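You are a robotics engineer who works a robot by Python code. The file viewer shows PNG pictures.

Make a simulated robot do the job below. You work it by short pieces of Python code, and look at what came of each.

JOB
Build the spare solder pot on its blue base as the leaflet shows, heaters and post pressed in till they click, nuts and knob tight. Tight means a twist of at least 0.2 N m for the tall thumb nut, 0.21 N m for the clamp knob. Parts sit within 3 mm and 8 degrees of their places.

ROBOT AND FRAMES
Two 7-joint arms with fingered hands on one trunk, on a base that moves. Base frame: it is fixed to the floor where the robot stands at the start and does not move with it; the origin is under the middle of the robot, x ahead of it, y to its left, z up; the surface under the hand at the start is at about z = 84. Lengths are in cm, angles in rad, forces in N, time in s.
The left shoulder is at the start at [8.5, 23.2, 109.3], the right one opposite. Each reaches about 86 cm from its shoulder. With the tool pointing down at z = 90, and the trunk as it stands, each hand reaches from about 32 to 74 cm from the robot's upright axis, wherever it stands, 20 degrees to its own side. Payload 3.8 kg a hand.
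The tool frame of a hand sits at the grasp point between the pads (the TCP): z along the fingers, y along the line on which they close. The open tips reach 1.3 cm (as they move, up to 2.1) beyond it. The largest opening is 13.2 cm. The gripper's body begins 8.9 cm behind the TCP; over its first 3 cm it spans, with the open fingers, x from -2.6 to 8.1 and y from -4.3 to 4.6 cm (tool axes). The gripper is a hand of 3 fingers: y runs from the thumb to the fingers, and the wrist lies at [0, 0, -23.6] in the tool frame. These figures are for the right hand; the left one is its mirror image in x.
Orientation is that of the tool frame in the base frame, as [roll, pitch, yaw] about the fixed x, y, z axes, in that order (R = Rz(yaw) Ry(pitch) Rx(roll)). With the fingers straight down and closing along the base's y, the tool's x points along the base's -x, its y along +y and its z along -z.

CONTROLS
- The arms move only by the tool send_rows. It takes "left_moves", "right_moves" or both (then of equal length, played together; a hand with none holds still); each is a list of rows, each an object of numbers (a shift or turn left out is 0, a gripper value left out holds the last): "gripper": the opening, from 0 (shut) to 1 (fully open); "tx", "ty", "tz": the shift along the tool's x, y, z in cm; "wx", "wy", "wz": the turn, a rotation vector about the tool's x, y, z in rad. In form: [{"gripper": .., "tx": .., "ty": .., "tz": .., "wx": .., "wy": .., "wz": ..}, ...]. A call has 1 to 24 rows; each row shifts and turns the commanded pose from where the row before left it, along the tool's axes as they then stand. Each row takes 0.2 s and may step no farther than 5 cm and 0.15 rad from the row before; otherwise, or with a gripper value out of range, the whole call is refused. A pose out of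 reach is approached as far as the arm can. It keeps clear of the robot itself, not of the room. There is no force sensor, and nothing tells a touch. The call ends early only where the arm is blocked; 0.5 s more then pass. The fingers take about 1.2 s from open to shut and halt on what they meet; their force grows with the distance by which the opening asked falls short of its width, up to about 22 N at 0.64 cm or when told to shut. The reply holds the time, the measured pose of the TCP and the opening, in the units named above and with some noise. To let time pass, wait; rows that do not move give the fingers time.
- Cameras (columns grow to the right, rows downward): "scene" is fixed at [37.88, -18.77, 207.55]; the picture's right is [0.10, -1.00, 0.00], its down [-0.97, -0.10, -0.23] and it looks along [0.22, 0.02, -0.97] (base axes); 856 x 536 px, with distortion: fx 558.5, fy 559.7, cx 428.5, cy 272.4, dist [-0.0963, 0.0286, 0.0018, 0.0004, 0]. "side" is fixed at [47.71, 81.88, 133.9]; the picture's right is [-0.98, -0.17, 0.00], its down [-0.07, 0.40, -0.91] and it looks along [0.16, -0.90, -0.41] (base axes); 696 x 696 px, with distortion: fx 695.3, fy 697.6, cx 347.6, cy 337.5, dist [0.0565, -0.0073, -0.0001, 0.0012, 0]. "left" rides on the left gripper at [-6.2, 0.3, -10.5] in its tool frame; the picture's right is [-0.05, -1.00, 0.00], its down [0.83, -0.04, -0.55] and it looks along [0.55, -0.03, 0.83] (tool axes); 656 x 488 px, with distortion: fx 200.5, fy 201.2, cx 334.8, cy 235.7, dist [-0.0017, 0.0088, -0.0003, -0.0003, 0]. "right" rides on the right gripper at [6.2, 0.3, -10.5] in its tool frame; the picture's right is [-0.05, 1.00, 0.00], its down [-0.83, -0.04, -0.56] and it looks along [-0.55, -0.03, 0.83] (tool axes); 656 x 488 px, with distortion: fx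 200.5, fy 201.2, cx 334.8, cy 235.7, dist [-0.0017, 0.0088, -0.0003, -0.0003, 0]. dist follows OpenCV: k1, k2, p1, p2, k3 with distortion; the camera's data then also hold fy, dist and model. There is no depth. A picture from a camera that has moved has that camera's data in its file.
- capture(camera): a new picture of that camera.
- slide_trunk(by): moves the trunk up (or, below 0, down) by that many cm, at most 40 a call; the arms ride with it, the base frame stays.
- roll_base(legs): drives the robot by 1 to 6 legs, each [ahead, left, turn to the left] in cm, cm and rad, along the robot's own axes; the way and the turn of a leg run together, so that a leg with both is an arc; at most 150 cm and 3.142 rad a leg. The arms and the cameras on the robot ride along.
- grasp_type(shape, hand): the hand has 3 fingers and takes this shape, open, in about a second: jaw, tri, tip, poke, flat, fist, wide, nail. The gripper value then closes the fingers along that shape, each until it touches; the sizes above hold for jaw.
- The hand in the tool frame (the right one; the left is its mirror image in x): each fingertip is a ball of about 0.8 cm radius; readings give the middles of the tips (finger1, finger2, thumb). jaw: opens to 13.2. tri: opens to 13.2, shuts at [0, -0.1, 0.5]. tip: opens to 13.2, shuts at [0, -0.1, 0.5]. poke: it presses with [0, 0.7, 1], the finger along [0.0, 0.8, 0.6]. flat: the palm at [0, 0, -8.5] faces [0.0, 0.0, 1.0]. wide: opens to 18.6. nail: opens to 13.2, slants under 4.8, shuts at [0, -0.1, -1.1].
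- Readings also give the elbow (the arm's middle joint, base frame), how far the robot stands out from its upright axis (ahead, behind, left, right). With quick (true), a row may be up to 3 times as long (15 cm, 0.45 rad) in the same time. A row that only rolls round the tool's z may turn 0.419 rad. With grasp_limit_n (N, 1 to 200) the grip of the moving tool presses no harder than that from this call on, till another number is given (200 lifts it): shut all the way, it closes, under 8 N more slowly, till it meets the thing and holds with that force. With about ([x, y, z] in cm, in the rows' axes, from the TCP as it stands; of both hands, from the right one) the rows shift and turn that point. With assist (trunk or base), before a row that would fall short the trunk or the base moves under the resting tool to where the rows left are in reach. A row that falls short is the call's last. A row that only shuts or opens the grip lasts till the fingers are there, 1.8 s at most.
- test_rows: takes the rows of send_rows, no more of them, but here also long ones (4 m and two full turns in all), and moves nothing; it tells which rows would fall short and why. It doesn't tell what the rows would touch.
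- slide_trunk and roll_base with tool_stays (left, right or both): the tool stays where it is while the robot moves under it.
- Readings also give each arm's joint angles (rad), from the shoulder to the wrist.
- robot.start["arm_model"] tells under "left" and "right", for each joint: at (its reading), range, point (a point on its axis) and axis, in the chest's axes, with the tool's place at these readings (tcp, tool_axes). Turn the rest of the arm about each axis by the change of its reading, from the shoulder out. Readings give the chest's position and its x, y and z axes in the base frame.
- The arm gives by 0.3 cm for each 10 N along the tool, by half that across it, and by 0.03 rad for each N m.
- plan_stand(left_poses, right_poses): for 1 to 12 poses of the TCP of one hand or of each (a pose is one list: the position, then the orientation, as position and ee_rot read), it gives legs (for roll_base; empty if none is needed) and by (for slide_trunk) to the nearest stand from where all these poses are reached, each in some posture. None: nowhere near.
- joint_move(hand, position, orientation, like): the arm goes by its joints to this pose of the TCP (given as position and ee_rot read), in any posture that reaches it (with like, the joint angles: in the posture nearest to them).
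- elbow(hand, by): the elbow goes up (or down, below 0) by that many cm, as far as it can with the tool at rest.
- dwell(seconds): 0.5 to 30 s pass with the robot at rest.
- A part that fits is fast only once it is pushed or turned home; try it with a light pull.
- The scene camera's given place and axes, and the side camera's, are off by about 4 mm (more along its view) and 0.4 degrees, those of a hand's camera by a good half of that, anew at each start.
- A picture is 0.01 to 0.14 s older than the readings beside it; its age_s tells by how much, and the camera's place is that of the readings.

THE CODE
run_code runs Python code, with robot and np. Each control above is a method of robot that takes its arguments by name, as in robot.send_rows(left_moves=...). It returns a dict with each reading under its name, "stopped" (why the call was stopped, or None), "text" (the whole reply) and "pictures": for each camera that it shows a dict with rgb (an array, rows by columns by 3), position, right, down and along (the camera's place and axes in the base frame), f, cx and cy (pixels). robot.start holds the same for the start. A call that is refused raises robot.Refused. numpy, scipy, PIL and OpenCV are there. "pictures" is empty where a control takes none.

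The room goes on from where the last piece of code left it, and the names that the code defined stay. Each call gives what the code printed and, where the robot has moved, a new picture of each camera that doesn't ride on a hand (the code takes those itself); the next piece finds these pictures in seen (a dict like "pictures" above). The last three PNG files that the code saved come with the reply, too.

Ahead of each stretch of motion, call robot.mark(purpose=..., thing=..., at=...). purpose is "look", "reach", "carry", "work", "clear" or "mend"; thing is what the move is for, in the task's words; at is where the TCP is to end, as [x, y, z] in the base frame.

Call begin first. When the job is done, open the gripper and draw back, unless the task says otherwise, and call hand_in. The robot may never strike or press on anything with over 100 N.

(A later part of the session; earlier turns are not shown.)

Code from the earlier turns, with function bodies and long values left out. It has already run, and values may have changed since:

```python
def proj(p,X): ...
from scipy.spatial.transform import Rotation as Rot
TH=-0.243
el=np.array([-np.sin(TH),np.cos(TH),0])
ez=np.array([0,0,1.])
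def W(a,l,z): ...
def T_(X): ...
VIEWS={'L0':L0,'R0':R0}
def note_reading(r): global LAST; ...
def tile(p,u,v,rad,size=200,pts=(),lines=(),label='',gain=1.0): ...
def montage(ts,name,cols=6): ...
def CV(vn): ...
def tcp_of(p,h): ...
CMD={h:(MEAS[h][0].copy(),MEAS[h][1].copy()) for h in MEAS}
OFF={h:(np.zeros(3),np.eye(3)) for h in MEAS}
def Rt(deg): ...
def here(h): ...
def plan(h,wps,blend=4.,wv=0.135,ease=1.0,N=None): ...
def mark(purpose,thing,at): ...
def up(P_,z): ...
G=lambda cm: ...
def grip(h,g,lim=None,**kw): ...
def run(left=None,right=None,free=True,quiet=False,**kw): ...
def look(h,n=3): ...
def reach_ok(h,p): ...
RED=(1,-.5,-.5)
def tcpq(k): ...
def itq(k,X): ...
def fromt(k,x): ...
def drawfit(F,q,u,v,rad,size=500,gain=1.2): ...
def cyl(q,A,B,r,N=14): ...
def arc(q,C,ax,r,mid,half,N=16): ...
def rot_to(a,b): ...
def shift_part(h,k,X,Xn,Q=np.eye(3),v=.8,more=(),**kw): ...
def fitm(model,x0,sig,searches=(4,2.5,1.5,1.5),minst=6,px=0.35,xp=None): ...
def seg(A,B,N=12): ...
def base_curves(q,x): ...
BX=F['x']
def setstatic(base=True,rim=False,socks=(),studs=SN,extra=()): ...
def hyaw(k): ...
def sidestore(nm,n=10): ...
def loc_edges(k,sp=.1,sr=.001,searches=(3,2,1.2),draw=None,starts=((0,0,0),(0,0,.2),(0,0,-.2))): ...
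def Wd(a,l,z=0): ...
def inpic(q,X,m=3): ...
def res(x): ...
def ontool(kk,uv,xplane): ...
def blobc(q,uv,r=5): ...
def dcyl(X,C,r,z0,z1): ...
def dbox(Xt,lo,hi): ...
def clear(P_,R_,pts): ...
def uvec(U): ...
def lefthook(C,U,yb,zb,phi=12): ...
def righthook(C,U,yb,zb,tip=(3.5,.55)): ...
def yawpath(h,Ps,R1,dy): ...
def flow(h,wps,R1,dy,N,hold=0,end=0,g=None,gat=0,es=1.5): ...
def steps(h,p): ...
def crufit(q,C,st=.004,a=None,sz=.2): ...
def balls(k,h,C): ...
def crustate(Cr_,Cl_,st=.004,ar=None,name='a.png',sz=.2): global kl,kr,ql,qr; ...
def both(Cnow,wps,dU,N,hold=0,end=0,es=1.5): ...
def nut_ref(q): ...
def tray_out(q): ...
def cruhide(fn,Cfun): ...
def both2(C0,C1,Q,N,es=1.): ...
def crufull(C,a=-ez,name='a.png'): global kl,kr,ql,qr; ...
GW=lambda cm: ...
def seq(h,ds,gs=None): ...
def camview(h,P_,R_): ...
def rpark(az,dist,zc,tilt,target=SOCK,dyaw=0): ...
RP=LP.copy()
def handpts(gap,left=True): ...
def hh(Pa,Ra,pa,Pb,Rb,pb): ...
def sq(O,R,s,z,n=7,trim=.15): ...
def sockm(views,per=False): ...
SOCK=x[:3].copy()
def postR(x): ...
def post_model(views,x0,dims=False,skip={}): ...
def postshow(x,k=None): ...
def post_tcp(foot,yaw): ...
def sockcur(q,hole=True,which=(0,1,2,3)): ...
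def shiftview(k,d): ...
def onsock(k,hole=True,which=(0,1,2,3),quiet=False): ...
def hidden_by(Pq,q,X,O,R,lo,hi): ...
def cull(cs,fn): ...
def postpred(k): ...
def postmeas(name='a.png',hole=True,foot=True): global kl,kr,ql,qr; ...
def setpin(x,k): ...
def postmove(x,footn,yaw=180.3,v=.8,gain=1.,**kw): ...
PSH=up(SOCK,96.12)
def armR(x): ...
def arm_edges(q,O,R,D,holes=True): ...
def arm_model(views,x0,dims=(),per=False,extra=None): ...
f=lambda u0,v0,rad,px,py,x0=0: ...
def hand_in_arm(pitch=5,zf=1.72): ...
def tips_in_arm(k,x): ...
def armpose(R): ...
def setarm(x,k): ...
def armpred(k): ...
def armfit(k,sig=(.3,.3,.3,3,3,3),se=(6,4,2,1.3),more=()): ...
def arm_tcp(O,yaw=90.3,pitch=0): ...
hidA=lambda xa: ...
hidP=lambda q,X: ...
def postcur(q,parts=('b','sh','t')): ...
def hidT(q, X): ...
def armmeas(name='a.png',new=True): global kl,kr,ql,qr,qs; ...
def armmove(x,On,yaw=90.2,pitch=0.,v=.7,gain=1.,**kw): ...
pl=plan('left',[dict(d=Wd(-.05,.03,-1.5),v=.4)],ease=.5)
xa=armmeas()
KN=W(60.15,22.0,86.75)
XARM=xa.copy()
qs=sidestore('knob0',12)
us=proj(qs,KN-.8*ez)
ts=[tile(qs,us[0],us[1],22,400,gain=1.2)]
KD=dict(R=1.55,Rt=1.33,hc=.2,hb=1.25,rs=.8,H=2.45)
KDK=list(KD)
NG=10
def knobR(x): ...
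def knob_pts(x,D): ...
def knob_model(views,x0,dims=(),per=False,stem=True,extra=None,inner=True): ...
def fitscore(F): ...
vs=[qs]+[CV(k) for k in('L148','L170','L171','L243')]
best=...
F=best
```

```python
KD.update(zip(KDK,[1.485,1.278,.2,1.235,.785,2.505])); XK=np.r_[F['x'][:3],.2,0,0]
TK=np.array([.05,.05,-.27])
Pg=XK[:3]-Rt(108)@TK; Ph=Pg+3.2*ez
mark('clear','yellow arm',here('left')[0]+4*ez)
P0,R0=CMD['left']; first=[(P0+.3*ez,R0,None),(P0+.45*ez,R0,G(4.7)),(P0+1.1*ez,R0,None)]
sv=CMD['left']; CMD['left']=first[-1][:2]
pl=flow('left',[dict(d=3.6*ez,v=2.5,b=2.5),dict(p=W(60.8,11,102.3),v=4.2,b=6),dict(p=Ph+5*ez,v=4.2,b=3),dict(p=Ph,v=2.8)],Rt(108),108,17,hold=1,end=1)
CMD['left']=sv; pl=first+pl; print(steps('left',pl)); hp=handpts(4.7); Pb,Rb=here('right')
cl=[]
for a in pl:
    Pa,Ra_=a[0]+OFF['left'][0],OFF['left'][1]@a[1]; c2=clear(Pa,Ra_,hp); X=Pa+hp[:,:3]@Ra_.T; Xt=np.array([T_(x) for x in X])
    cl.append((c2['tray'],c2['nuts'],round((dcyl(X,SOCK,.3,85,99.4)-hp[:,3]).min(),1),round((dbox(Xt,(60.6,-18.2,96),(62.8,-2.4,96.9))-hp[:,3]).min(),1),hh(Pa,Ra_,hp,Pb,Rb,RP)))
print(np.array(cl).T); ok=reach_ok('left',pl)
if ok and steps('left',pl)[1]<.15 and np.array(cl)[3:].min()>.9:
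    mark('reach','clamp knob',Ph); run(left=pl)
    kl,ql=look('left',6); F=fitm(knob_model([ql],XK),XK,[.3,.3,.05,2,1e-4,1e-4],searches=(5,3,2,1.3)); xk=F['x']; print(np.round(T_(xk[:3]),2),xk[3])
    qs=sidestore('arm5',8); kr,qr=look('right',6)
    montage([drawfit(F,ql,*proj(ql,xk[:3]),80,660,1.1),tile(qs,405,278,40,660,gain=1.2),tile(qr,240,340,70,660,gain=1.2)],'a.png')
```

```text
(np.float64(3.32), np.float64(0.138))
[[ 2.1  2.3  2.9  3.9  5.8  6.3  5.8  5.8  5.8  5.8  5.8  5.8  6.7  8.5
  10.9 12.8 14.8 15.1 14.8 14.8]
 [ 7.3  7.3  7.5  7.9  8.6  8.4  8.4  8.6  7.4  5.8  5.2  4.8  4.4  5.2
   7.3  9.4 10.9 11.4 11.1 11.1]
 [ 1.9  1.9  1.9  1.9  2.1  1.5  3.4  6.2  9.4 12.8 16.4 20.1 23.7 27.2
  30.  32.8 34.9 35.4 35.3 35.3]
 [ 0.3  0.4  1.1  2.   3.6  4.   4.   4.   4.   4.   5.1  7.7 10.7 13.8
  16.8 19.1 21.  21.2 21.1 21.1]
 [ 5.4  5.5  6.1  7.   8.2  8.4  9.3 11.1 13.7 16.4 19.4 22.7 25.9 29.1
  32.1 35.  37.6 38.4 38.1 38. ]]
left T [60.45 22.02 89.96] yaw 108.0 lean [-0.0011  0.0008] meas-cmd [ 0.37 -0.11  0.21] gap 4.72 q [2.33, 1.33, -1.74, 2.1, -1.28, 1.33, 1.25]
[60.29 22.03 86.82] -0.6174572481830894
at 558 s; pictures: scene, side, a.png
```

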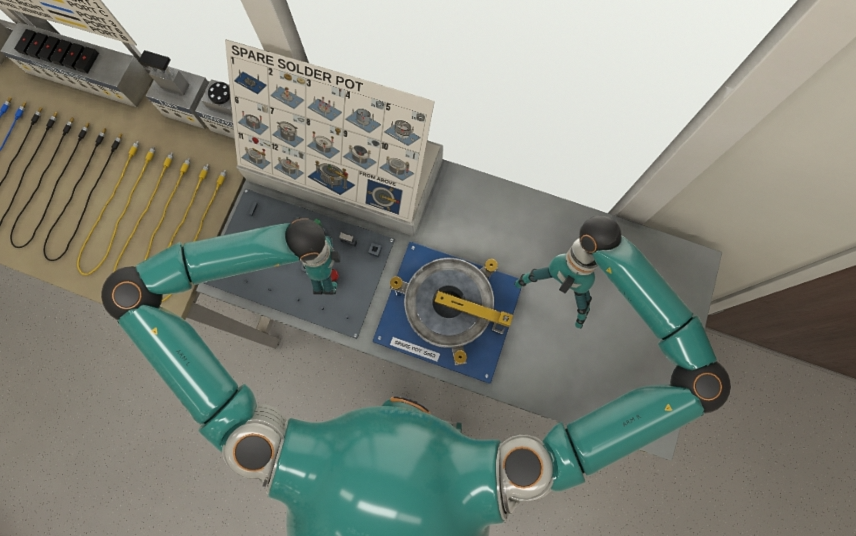

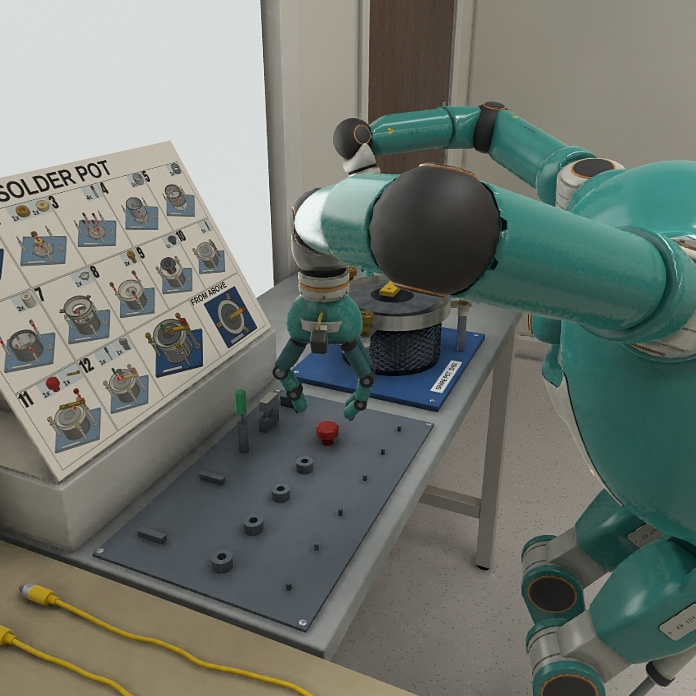

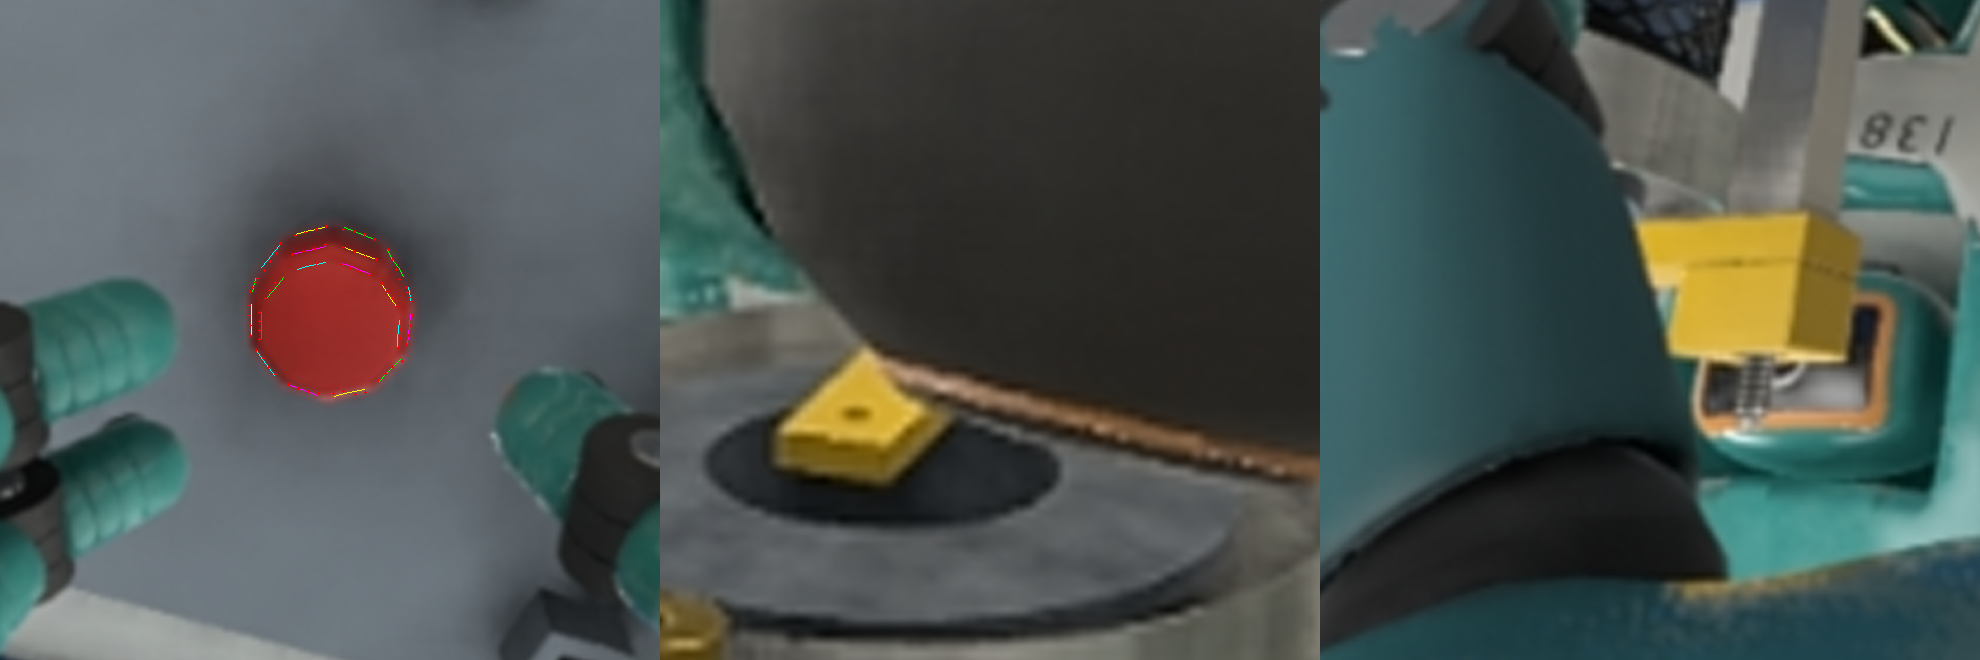

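```python
KIN={}
def setknob(x,k):
    P_,R_=tcpq(k); KIN.update(O=itq(k,x[:3]),R=R_.T@knobR(x))
def poseof(O,Rp):
    z=Rp[:,2]; R0=Rot.from_rotvec([z[1],-z[0],0]).as_matrix()@Rp
    return np.r_[O,np.degrees(np.arctan2(R0[1,0],R0[0,0])-TH),z[0],z[1]]
def knobpred(k):
    P_,R_=tcpq(k); return poseof(P_+R_@KIN['O'],R_@KIN['R'])
def knobshow(x,k):
    R=knobR(x); B=x[:3]-KD['H']*R[:,2]; print(k,'top',np.round(T_(x[:3]),2),'bottom',np.round(T_(B),2),'-post',np.round(T_(B-SOCK)[:2],3),'phase %.1f rel %.1f'%(x[3]%36,(x[3]-hyaw(k)+18)%36-18),'lean',np.round(T_(R[:,2])[:2],3),'in tool',np.round(itq(k,x[:3]),2)); return B
Pg=xk[:3]-Rt(108)@TK; mark('reach','clamp knob',Pg); d=Pg-tcpq(kl)[0]
run(left=plan('left',[dict(d=d+1.3*ez,R=Rt(107.7),v=1.2,b=.5),dict(d=-1.3*ez,v=.9)],ease=.5),free=False)
kl,ql=look('left',6); F=fitm(knob_model([ql],xk),xk,[.3,.3,.15,2,1e-4,1e-4],searches=(5,3,2,1.3)); xk=F['x']; knobshow(xk,kl); setknob(xk,kl); t0=drawfit(F,ql,*proj(ql,xk[:3]),70,660,1.1)
if np.linalg.norm((KIN['O']-TK)[:2])<.2 and abs(KIN['O'][2]-TK[2])<.22:
    grip('left',0,lim=14)
    mark('carry','clamp knob',here('left')[0]+2.2*ez)
    run(left=plan('left',[dict(d=2.4*ez,v=.9)],ease=.7))
    kl,ql=look('left',6); qs=sidestore('knob1',8); x0=knobpred(kl)
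    F=fitm(knob_model([ql],x0),x0,[.2,.2,.15,3,.04,.04],searches=(4,3,2,1.3)); knobshow(F['x'],kl); x0=F['x']
    F=fitm(knob_model([ql,qs],x0),x0,[.2,.2,.15,3,.04,.04],searches=(3,2,1.3)); xk=F['x']; knobshow(xk,kl); setknob(xk,kl)
    montage([t0,drawfit(F,ql,*proj(ql,xk[:3]),60,660,1.2),drawfit(F,qs,*proj(qs,xk[:3]-ez),28,660,1.2)],'a.png')
else: t0.save('a.png')
```

```text
left T [60.24 22.09 86.5 ] yaw 107.5 lean [-0.0013  0.0022] meas-cmd [ 0.29 -0.12  0.16] gap 4.72 q [2.26, 1.32, -1.76, 2.12, -1.36, 1.26, 1.27]
L276 top [60.26 21.96 86.84] bottom [60.26 21.96 84.33] -post [-1.451 38.927] phase 35.1 rel -0.4 lean [-0. -0.] in tool [ 0.13  0.02 -0.33]
left gap 2.33 tips [[-1.2, 1.92, 0.5], [1.21, 1.99, 0.53], [-0.01, -2.02, 0.35]]
left T [60.13 22.19 88.8 ] yaw 107.5 lean [0.0009 0.0008] meas-cmd [ 0.18 -0.02  0.05] gap 2.18 q [2.32, 1.33, -1.76, 2.12, -1.3, 1.3, 1.24]
L277 top [60.03 21.99 89.  ] bottom [60.07 22.05 86.5 ] -post [-1.645 39.021] phase 1.1 rel 1.6 lean [-0.015 -0.027] in tool [ 0.16  0.15 -0.2 ]
L277 top [59.96 22.14 89.31] bottom [59.94 22.3  86.81] -post [-1.77  39.266] phase 1.1 rel 1.6 lean [ 0.006 -0.063] in tool [-0.01  0.17 -0.52]
at 562 s; pictures: scene, side, a.png
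```

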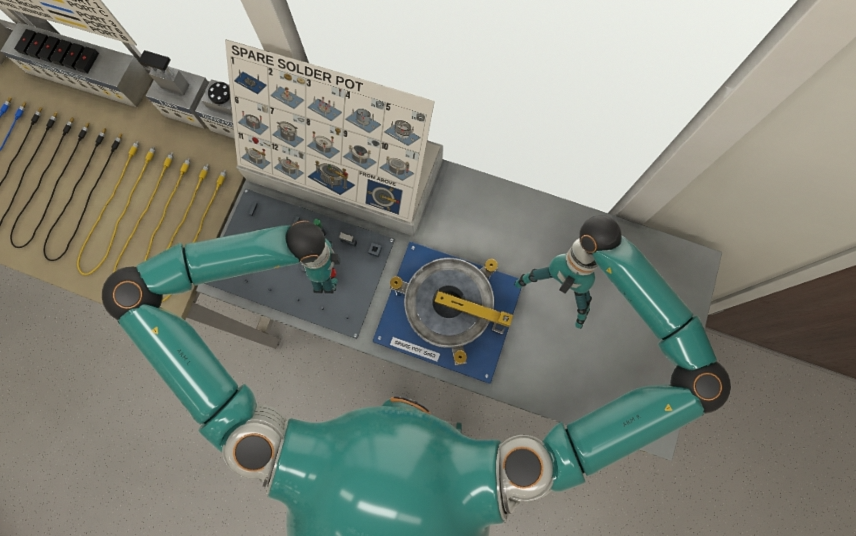

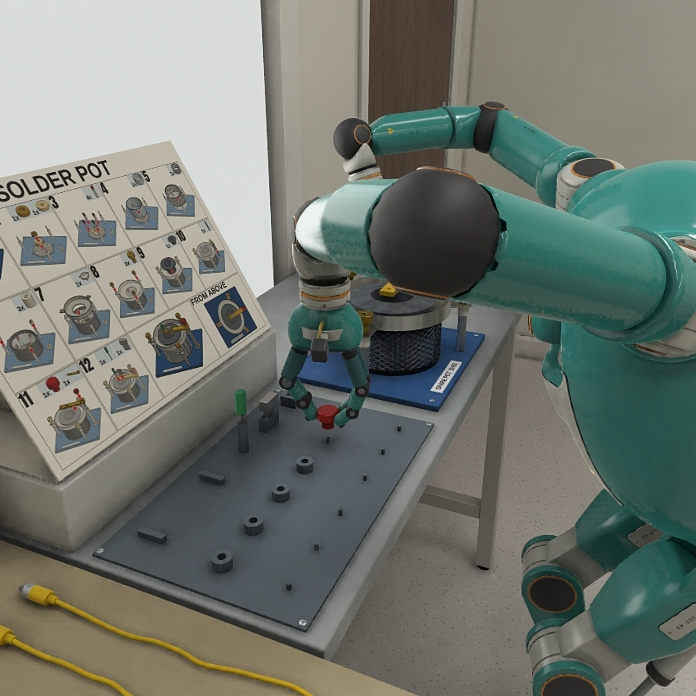

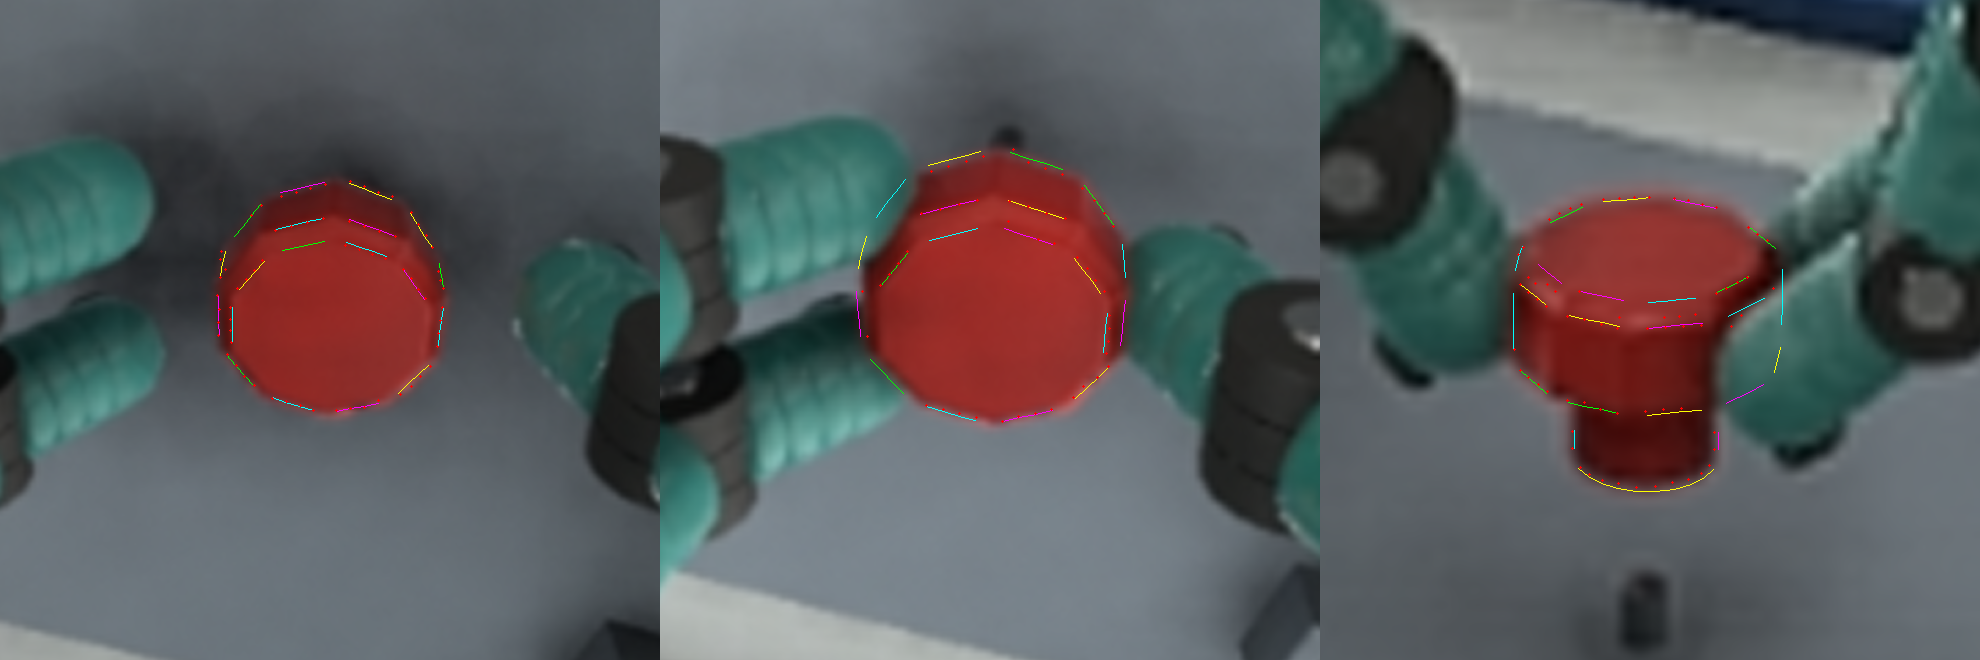

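```python
F=fitm(knob_model([ql],x0),np.r_[fromt(kl,(.13,.15,-.28)),x0[3],0,0],[.2,.2,.06,3,.02,.02],searches=(3,2,1.3)); xk=F['x']; knobshow(xk,kl); setknob(xk,kl)
def knob_tcp(B,psi):
    Rh=Rt(psi); Rh=rot_to(Rh@KIN['R'][:,2],ez)@Rh; return B+KD['H']*ez-Rh@KIN['O'],Rh
Ph,Rh=knob_tcp(up(SOCK,99.8),166); Ph=Ph+Wd(.1,0,.1)
pl=flow('left',[dict(p=W(60.4,18.5,102.8),v=3.8,b=6),dict(p=up(Ph,103.2)+Wd(0,3),v=4.4,b=2),dict(p=Ph,v=1.8)],Rh,58.5,16,end=1)
hp=handpts(2.4); Pb,Rb=here('right'); cl=[]
for a in pl:
    Pa,Ra_=a[0]+OFF['left'][0],OFF['left'][1]@a[1]; c2=clear(Pa,Ra_,hp); c=clear(Pa,Ra_,np.array([[0,0,1.4,.9]])); cl.append((c['tray'],c['nuts'],c2['nuts'],hh(Pa,Ra_,hp,Pb,Rb,RP),round(T_(Pa)[1],1),round(Pa[2]-2.25,1)))
print(np.array(cl).T,steps('left',pl)); print('sweep clearance to right hand',min(hh(up(SOCK,100.5),Rt(p),handpts(4.2),Pb,Rb,RP) for p in range(0,360,10)))
if reach_ok('left',pl) and np.array(cl)[:,:4].min()>2:
    mark('carry','clamp knob',Ph); run(left=pl)
    kl,ql=look('left',6); kr,qr=look('right',8); qs=sidestore('knob2',8); print(LAST["left joints allow a turn about the tool's z of"])
    montage([tile(ql,335,235,130,660,gain=1.1),tile(qs,415,258,30,660,gain=1.3),tile(qr,262,355,45,660,gain=1.3)],'a.png')
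```

```text
L277 top [60.05 22.   89.01] bottom [60.04 22.05 86.51] -post [-1.67  39.018] phase 1.7 rel 2.2 lean [ 0.002 -0.018] in tool [ 0.15  0.13 -0.21]
[[ 16.8  16.   15.2  14.4  12.9  10.3   7.6   5.9   5.7   5.7   5.7   5.8
    5.8   5.5   5.3   5.3]
 [ 13.   11.7  11.   10.7   9.2   6.8   4.8   4.5   5.2   7.6  10.5   9.5
    9.5   9.8  10.1  10.3]
 [ 10.7   9.9   9.5   9.2   8.    6.4   5.4   5.5   5.6   7.2   9.2   8.4
    9.    9.5   9.6   9.7]
 [ 37.6  36.8  36.1  35.3  33.5  30.5  27.   23.7  20.5  17.5  14.8  12.4
   10.1   8.9   8.3   8.1]
 [ 21.8  21.   20.2  19.   16.8  13.3   9.6   6.    2.3  -1.4  -5.1  -8.8
  -12.4 -14.7 -16.1 -16.8]
 [ 88.1  91.2  94.2  97.2  99.5 100.6 100.7 100.7 100.8 100.8 100.8 100.9
  100.9 100.6 100.2  99.9]] (np.float64(3.68), np.float64(0.075))
sweep clearance to right hand 4.4
left T [ 61.55 -16.97 102.17] yaw 165.9 lean [ 0.0131 -0.0046] meas-cmd [ 0.03 -0.19  0.03] gap 2.19 q [2.75, 0.27, -1.61, 1.32, -0.84, 1.42, 2.6]
[5.76, -0.524]
at 566 s; pictures: scene, side, a.png
```

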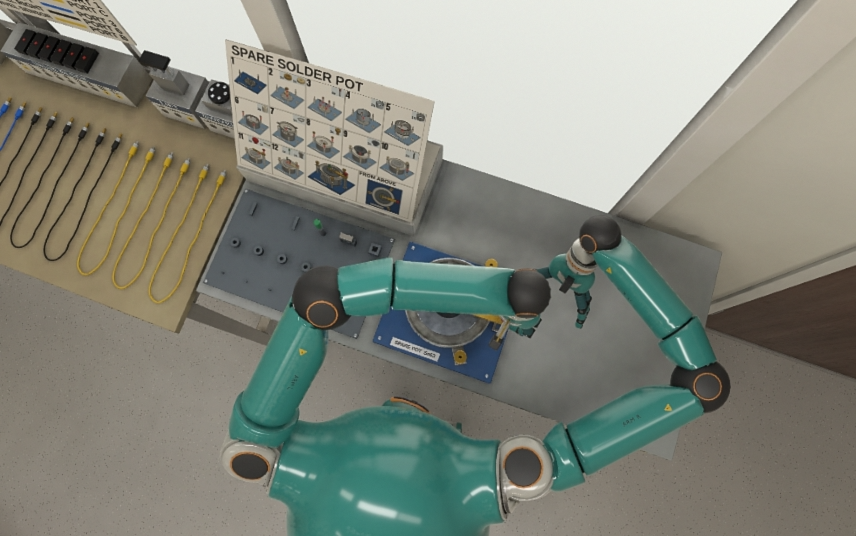

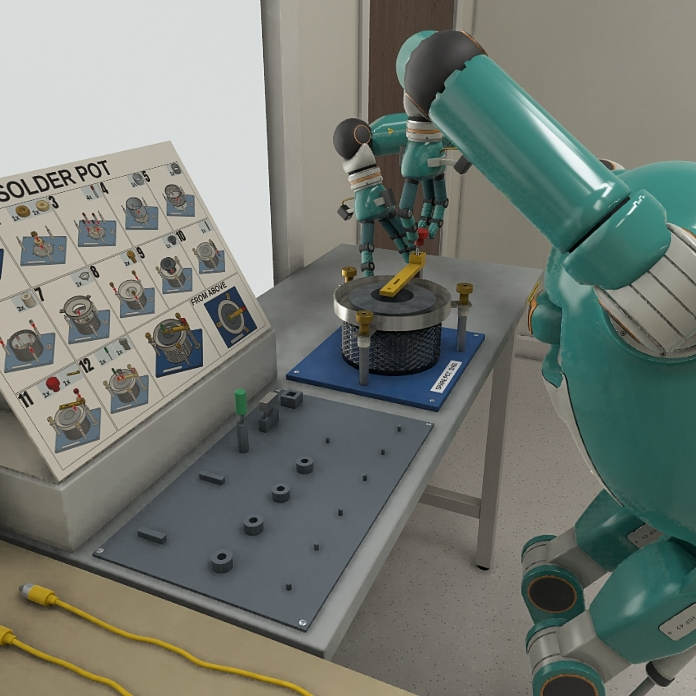

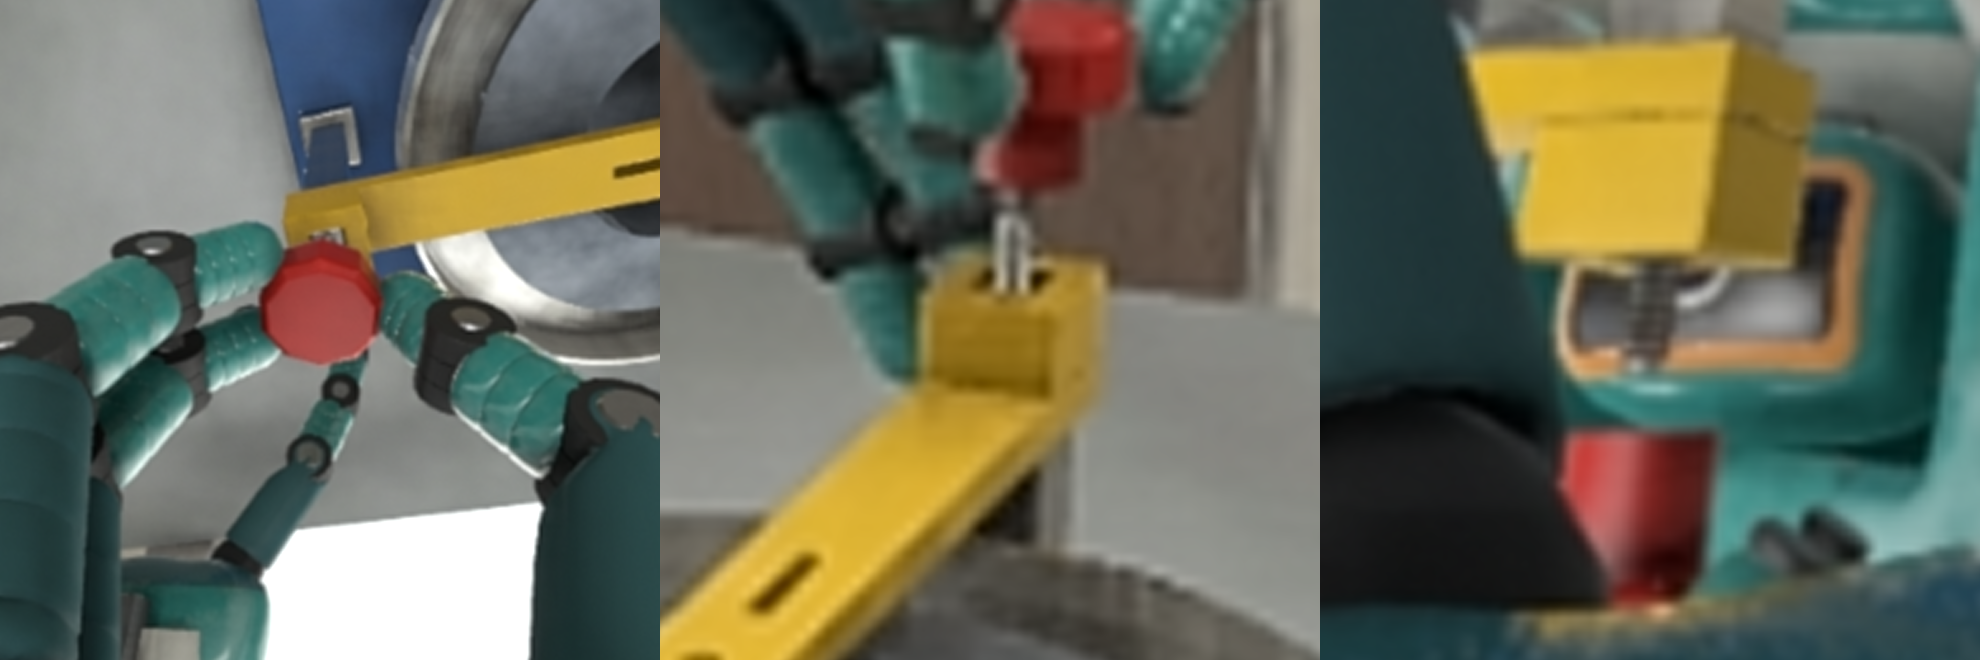

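```python
hidKn=lambda x:(lambda q,X:hidden_by(None,q,X,x[:3],knobR(x),(-1.6,-1.6,-1.3),(1.6,1.6,.1))|hidden_by(None,q,X,x[:3],knobR(x),(-.9,-.9,-2.6),(.9,.9,0)))
def armcur(q,x): return arm_model([q],x)(x)
def latfit(q,curves,X0,dz=False,se=(2.5,1.5,1.2)):
    e=np.cross(ez,X0-q['position']); e/=np.linalg.norm(e)
    F=fitm(lambda y:[(q,c[1]+y[0]*e+(y[1]*ez if dz else 0),c[2]) for c in curves],[0.,0.] if dz else [0.],[.3,.3] if dz else [.3],searches=se); return F,e
def knobmeas(name='a.png',new=True,thread=True,armfix=False):
    global kl,ql,kr,qr,qs,XARM,REF
    if new: kl,ql=look('left',6); kr,qr=look('right',8); qs=sidestore('knob',10)
    hK=hidKn(knobpred(kl)); hA=hidA(XARM)
    setstatic(False,False,[],[],[lambda q:cull(cull(cull(cull(base_curves(q,BX)[:4]+sockcur(q,False),hidP),hidT)+postcur(q,('b',))+(tray_out(q) if q['position'][2]>104 else []),hA)+(cull(armcur(q,XARM),lambda q,X:(X-SOCK)@el>(99 if armfix else 3)) if armfix or q['position'][2]>104 else []),hK)])
    ql=loc_edges(kl,starts=((0,0,0),)); qr=loc_edges(kr,starts=((0,0,0),))
    x0=knobpred(kl); F=fitm(knob_model([ql],x0),x0,[.1,.1,.06,5,.015,.015],searches=(3,2,1.3)); x=F['x']; B=knobshow(x,kl); ax=knobR(x)[:,2]
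    rows=[];rhs=[];tl=[drawfit(F,ql,*proj(ql,x[:3]-2*ez),60,660,1.15)]
    for nm,q,rad in(('right',qr,40),('side',qs,22)):
        if thread:
            Ft,e=latfit(q,[(q,l,dict(nomask=True,minst=4)) for l in cyl(q,up(SOCK,98.5 if nm=='right' else 98.7),up(SOCK,99.15),.29,8)],SOCK); REF[nm]=Ft['x'][0]
        cs=[(q,l,dict(nomask=True,minst=10,w=RED)) for l in cyl(q,B+.12*ax,B+(.75 if nm=='side' else .9)*ax,KD['rs'],8)]+[(q,arc(q,B,-ax,KD['rs'],0,1.0,10),dict(nomask=True,minst=10,w=RED))]
        if nm=='right': cs=[c for c in cs if not (len(c[1])==8 and proj(q,c[1])[:,0].mean()<proj(q,B)[0] and B[2]>99.3)]
        Fs,e=latfit(q,cs,SOCK,True); off=(B-SOCK)@e+Fs['x'][0]-REF[nm]; print(' ',nm,'dir',np.round(T_(e)[:2],2),'ref %.3f stem-thread %.3f  bottom z %.2f'%(REF[nm],off,B[2]+Fs['x'][1]),Fs['rms']); rows.append(T_(e)[:2]); rhs.append(off)
        tl.append(tile(q,*proj(q,up(SOCK,99.3)),rad,660,lines=[proj(q,c[1]) for c in Fs['cur']+(Ft['cur'] if thread else [])],gain=1.3))
    o=np.linalg.solve(np.array(rows),rhs); print('  offset from side+right',np.round(o,3),'tcp-cmd',np.round(T_(tcp_of(VIEWS[kl],'left')[0]-here('left')[0]),2),LAST['left_fingertips'])
    montage(tl,name); return x,B,o
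REF={}
F=fitm(arm_model([qs],XARM),XARM,[.03,.03,.03,1,1.5,1.],searches=(3,2,1.3)); print('arm',np.round(T_(F['x'][:3]-PSH),2),np.round(F['x'][3:],1)); XARM=np.r_[PSH,F['x'][3:]]
print(RED); xk,B,o=knobmeas(new=False)
```

```text
arm [ 0.04 -0.01  0.04] [90.2  1.3  0.1]
(1, -0.5, -0.5)
loc L278 [-0.03  0.01 -0.05] [-0.002   0.0003  0.0012] sd [0.017 0.02  0.016] n 188 med 0.38 sc 85
loc R279 [-0.1  -0.14  0.14] [0.0002 0.0001 0.0005] sd [0.016 0.024 0.027] n 86 med 0.17 sc 82
L278 top [ 61.64 -17.14 102.5 ] bottom [ 61.63 -17.12 100.  ] -post [-0.083 -0.149] phase 24.6 rel 2.7 lean [ 0.005 -0.007] in tool [ 0.13  0.11 -0.27]
  right dir [-0.53 -0.85] ref -0.006 stem-thread 0.170  bottom z 99.87 [(8, 0.04), (10, 0.12)]
  side dir [0.95 0.31] ref 0.056 stem-thread -0.223  bottom z 99.98 [(6, 0.12), (5, 0.24), (9, 0.09)]
  offset from side+right [-0.212 -0.069] tcp-cmd [0. 0. 0.] [[-1.18, 1.81, 0.48], [1.22, 1.75, 0.44], [-0.01, -1.83, 0.36]]
at 566 s; pictures: a.png
```

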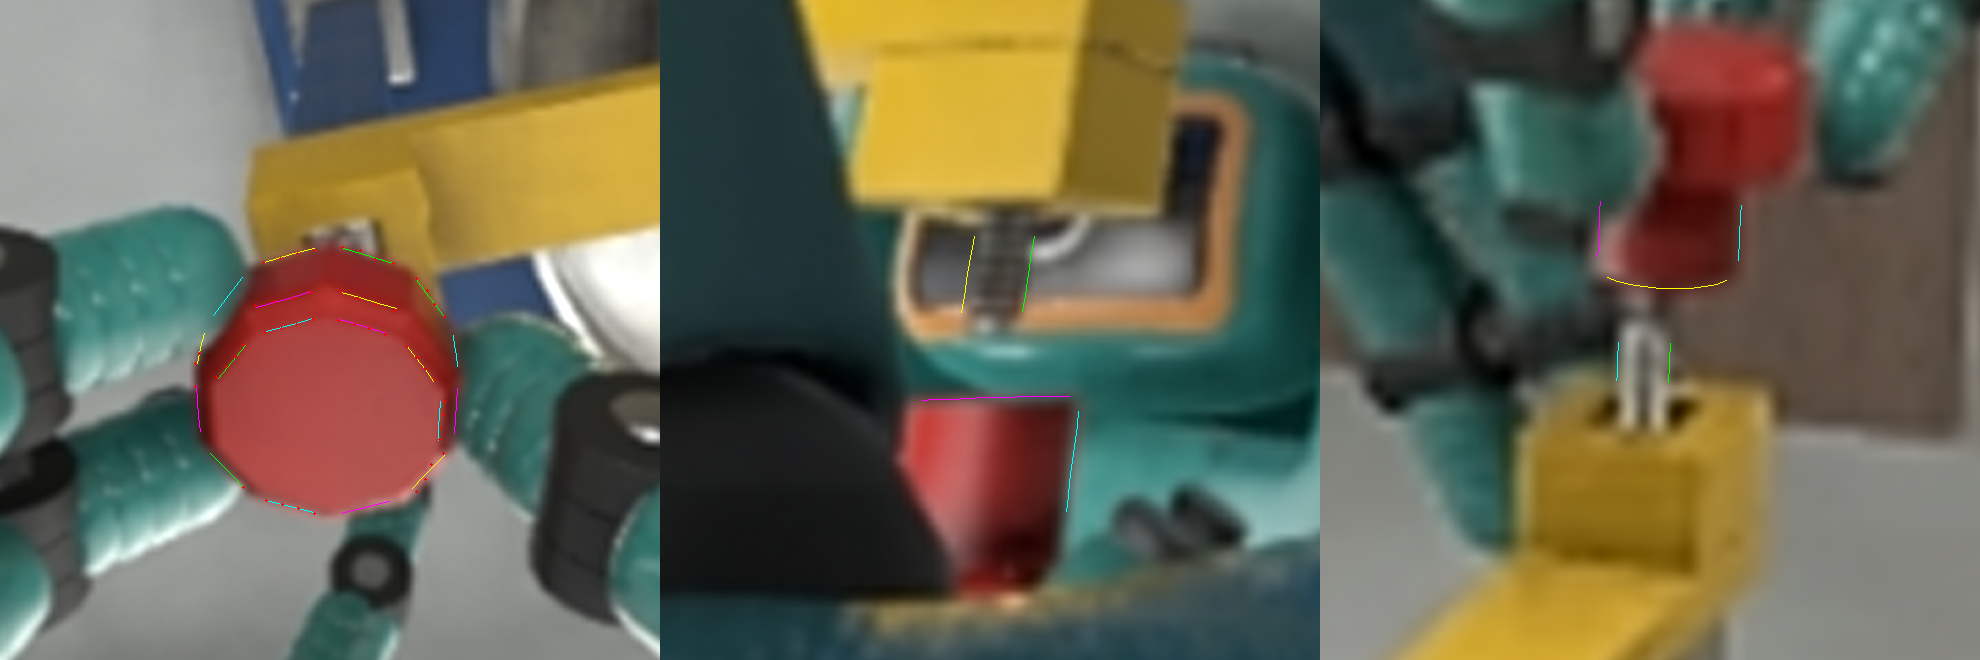

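```python
setknob(xk,kl); Q=rot_to(knobR(xk)[:,2],ez)
pl=shift_part('left',kl,B,B+Wd(.14,.09,-.42),Q,v=.25); mark('carry','clamp knob',pl[-1][0]+OFF['left'][0]); run(left=pl,free=False)
xk,B,o=knobmeas()
```

```text
left T [ 61.75 -16.71 101.75] yaw 166.5 lean [ 0.0245 -0.0097] meas-cmd [ 0.1  -0.03  0.04] gap 2.19 q [2.75, 0.28, -1.61, 1.34, -0.85, 1.4, 2.61]
loc L280 [-0.11  0.08 -0.08] [-0.0016 -0.0003  0.0011] sd [0.019 0.019 0.016] n 171 med 0.38 sc 80
loc R281 [-0.09 -0.13  0.12] [0.0002 0.0001 0.001 ] sd [0.016 0.024 0.025] n 88 med 0.17 sc 84
L280 top [ 61.86 -16.96 102.17] bottom [ 61.87 -16.95  99.67] -post [0.154 0.015] phase 25.7 rel 3.3 lean [-0.005 -0.001] in tool [ 0.12  0.11 -0.29]
  right dir [-0.53 -0.85] ref -0.011 stem-thread -0.076  bottom z 99.57 [(8, 0.09), (10, 0.05)]
  side dir [0.95 0.31] ref 0.058 stem-thread 0.053  bottom z 99.62 [(8, 0.11), (5, 0.13), (10, 0.07)]
  offset from side+right [0.033 0.069] tcp-cmd [0.07 0.16 0.01] [[-1.18, 1.81, 0.48], [1.22, 1.75, 0.44], [-0.01, -1.83, 0.36]]
at 567 s; pictures: scene, side, a.png
```

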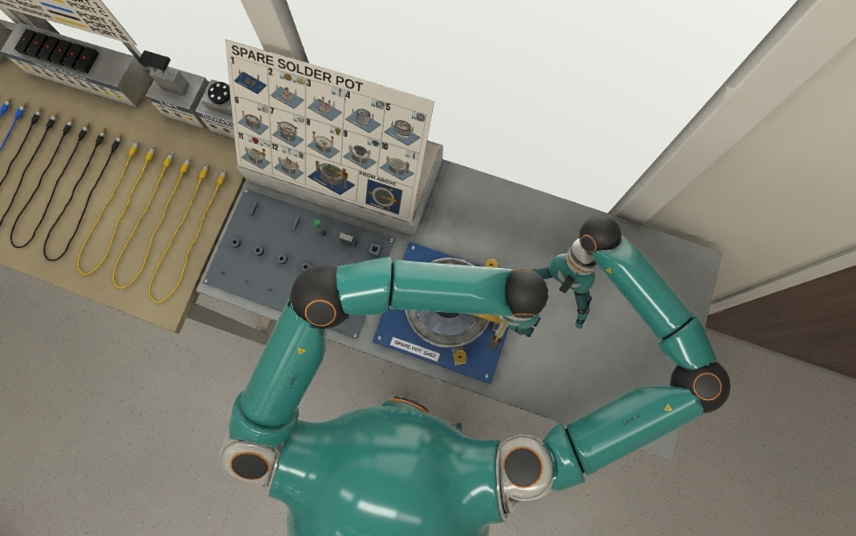

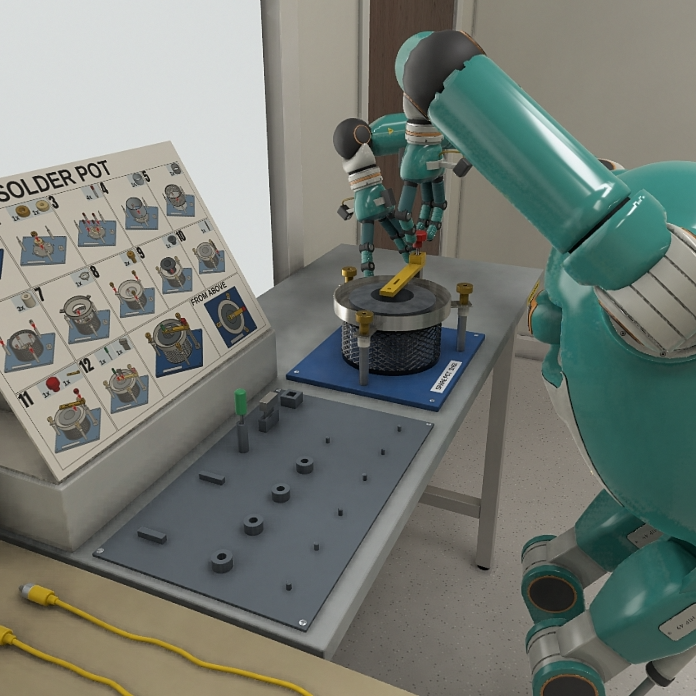

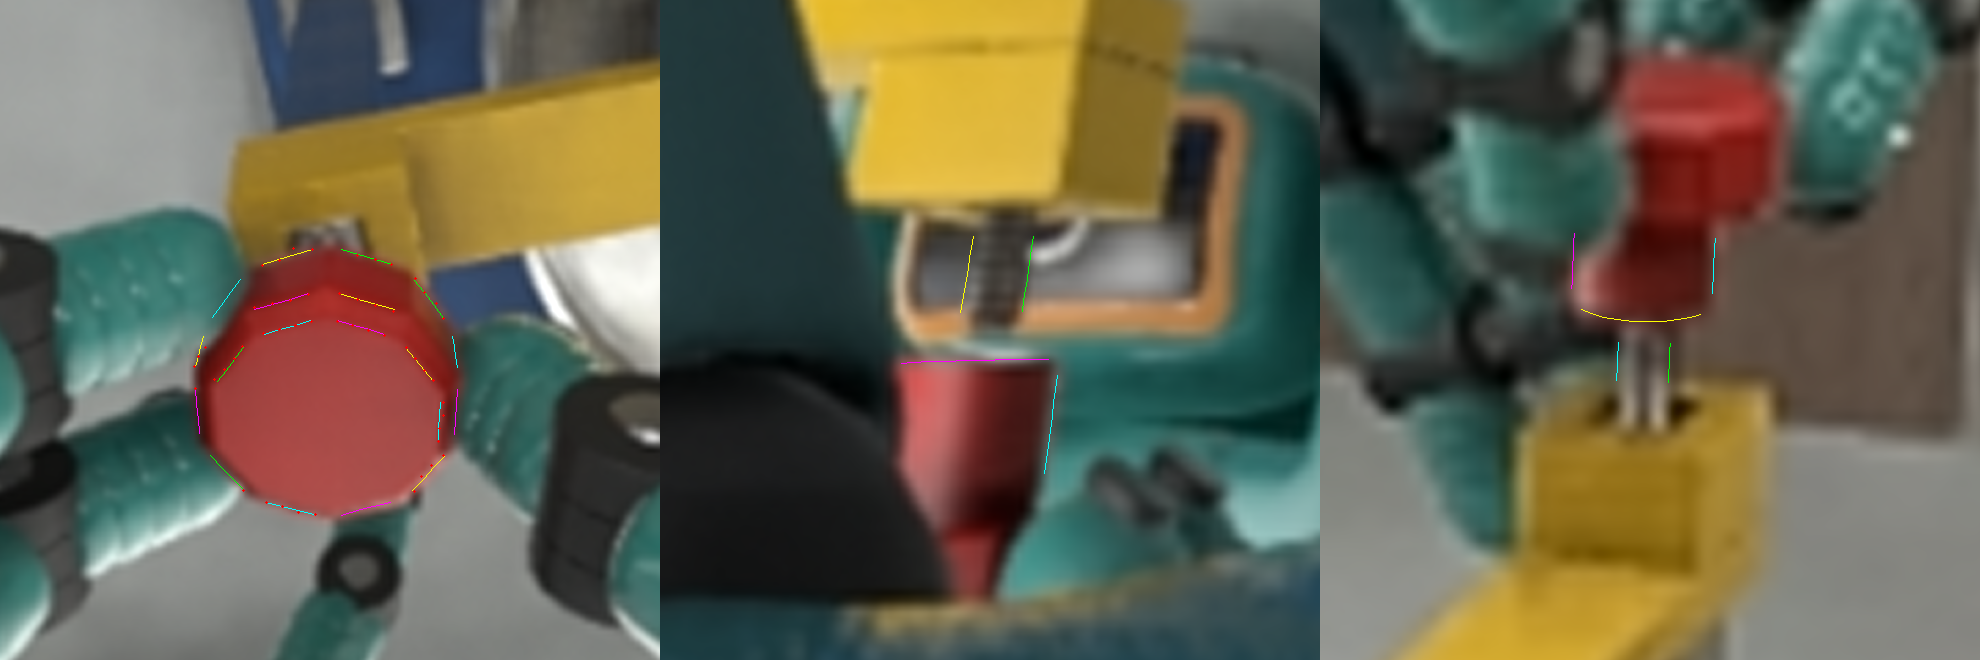

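```python
setknob(xk,kl)
pl=plan('left',[dict(d=Wd(-.05,-.03,-.15),v=.2,b=0),dict(d=-.72*ez,v=.25)],ease=.5); mark('carry','clamp knob',pl[-1][0]+OFF['left'][0]); run(left=pl,free=False)
xk,B,o=knobmeas(thread=False)
```

```text
left T [ 61.66 -16.66 100.97] yaw 166.2 lean [ 0.0203 -0.0095] meas-cmd [0.06 0.05 0.13] gap 2.19 q [2.74, 0.27, -1.62, 1.35, -0.86, 1.38, 2.61]
loc L282 [-0.17  0.05  0.05] [-0.0012 -0.0005  0.0011] sd [0.018 0.02  0.017] n 146 med 0.33 sc 78
loc R283 [-0.09 -0.14  0.14] [ 0.0002 -0.      0.0004] sd [0.016 0.024 0.026] n 88 med 0.18 sc 84
L282 top [ 61.8  -17.   101.23] bottom [ 61.77 -17.01  98.72] -post [ 0.061 -0.038] phase 24.0 rel 1.8 lean [0.011 0.001] in tool [ 0.13  0.12 -0.26]
  right dir [-0.53 -0.85] ref -0.011 stem-thread 0.001  bottom z 98.61 [(8, 0.35), (3, 0.21), (9, 0.06)]
  side dir [0.95 0.31] ref 0.058 stem-thread -0.069  bottom z 98.75 [(0, 0), (6, 0.14), (6, 0.03)]
  offset from side+right [-0.09   0.054] tcp-cmd [0.04 0.23 0.09] [[-1.18, 1.81, 0.48], [1.22, 1.75, 0.44], [-0.01, -1.83, 0.36]]
at 569 s; pictures: scene, side, a.png
```

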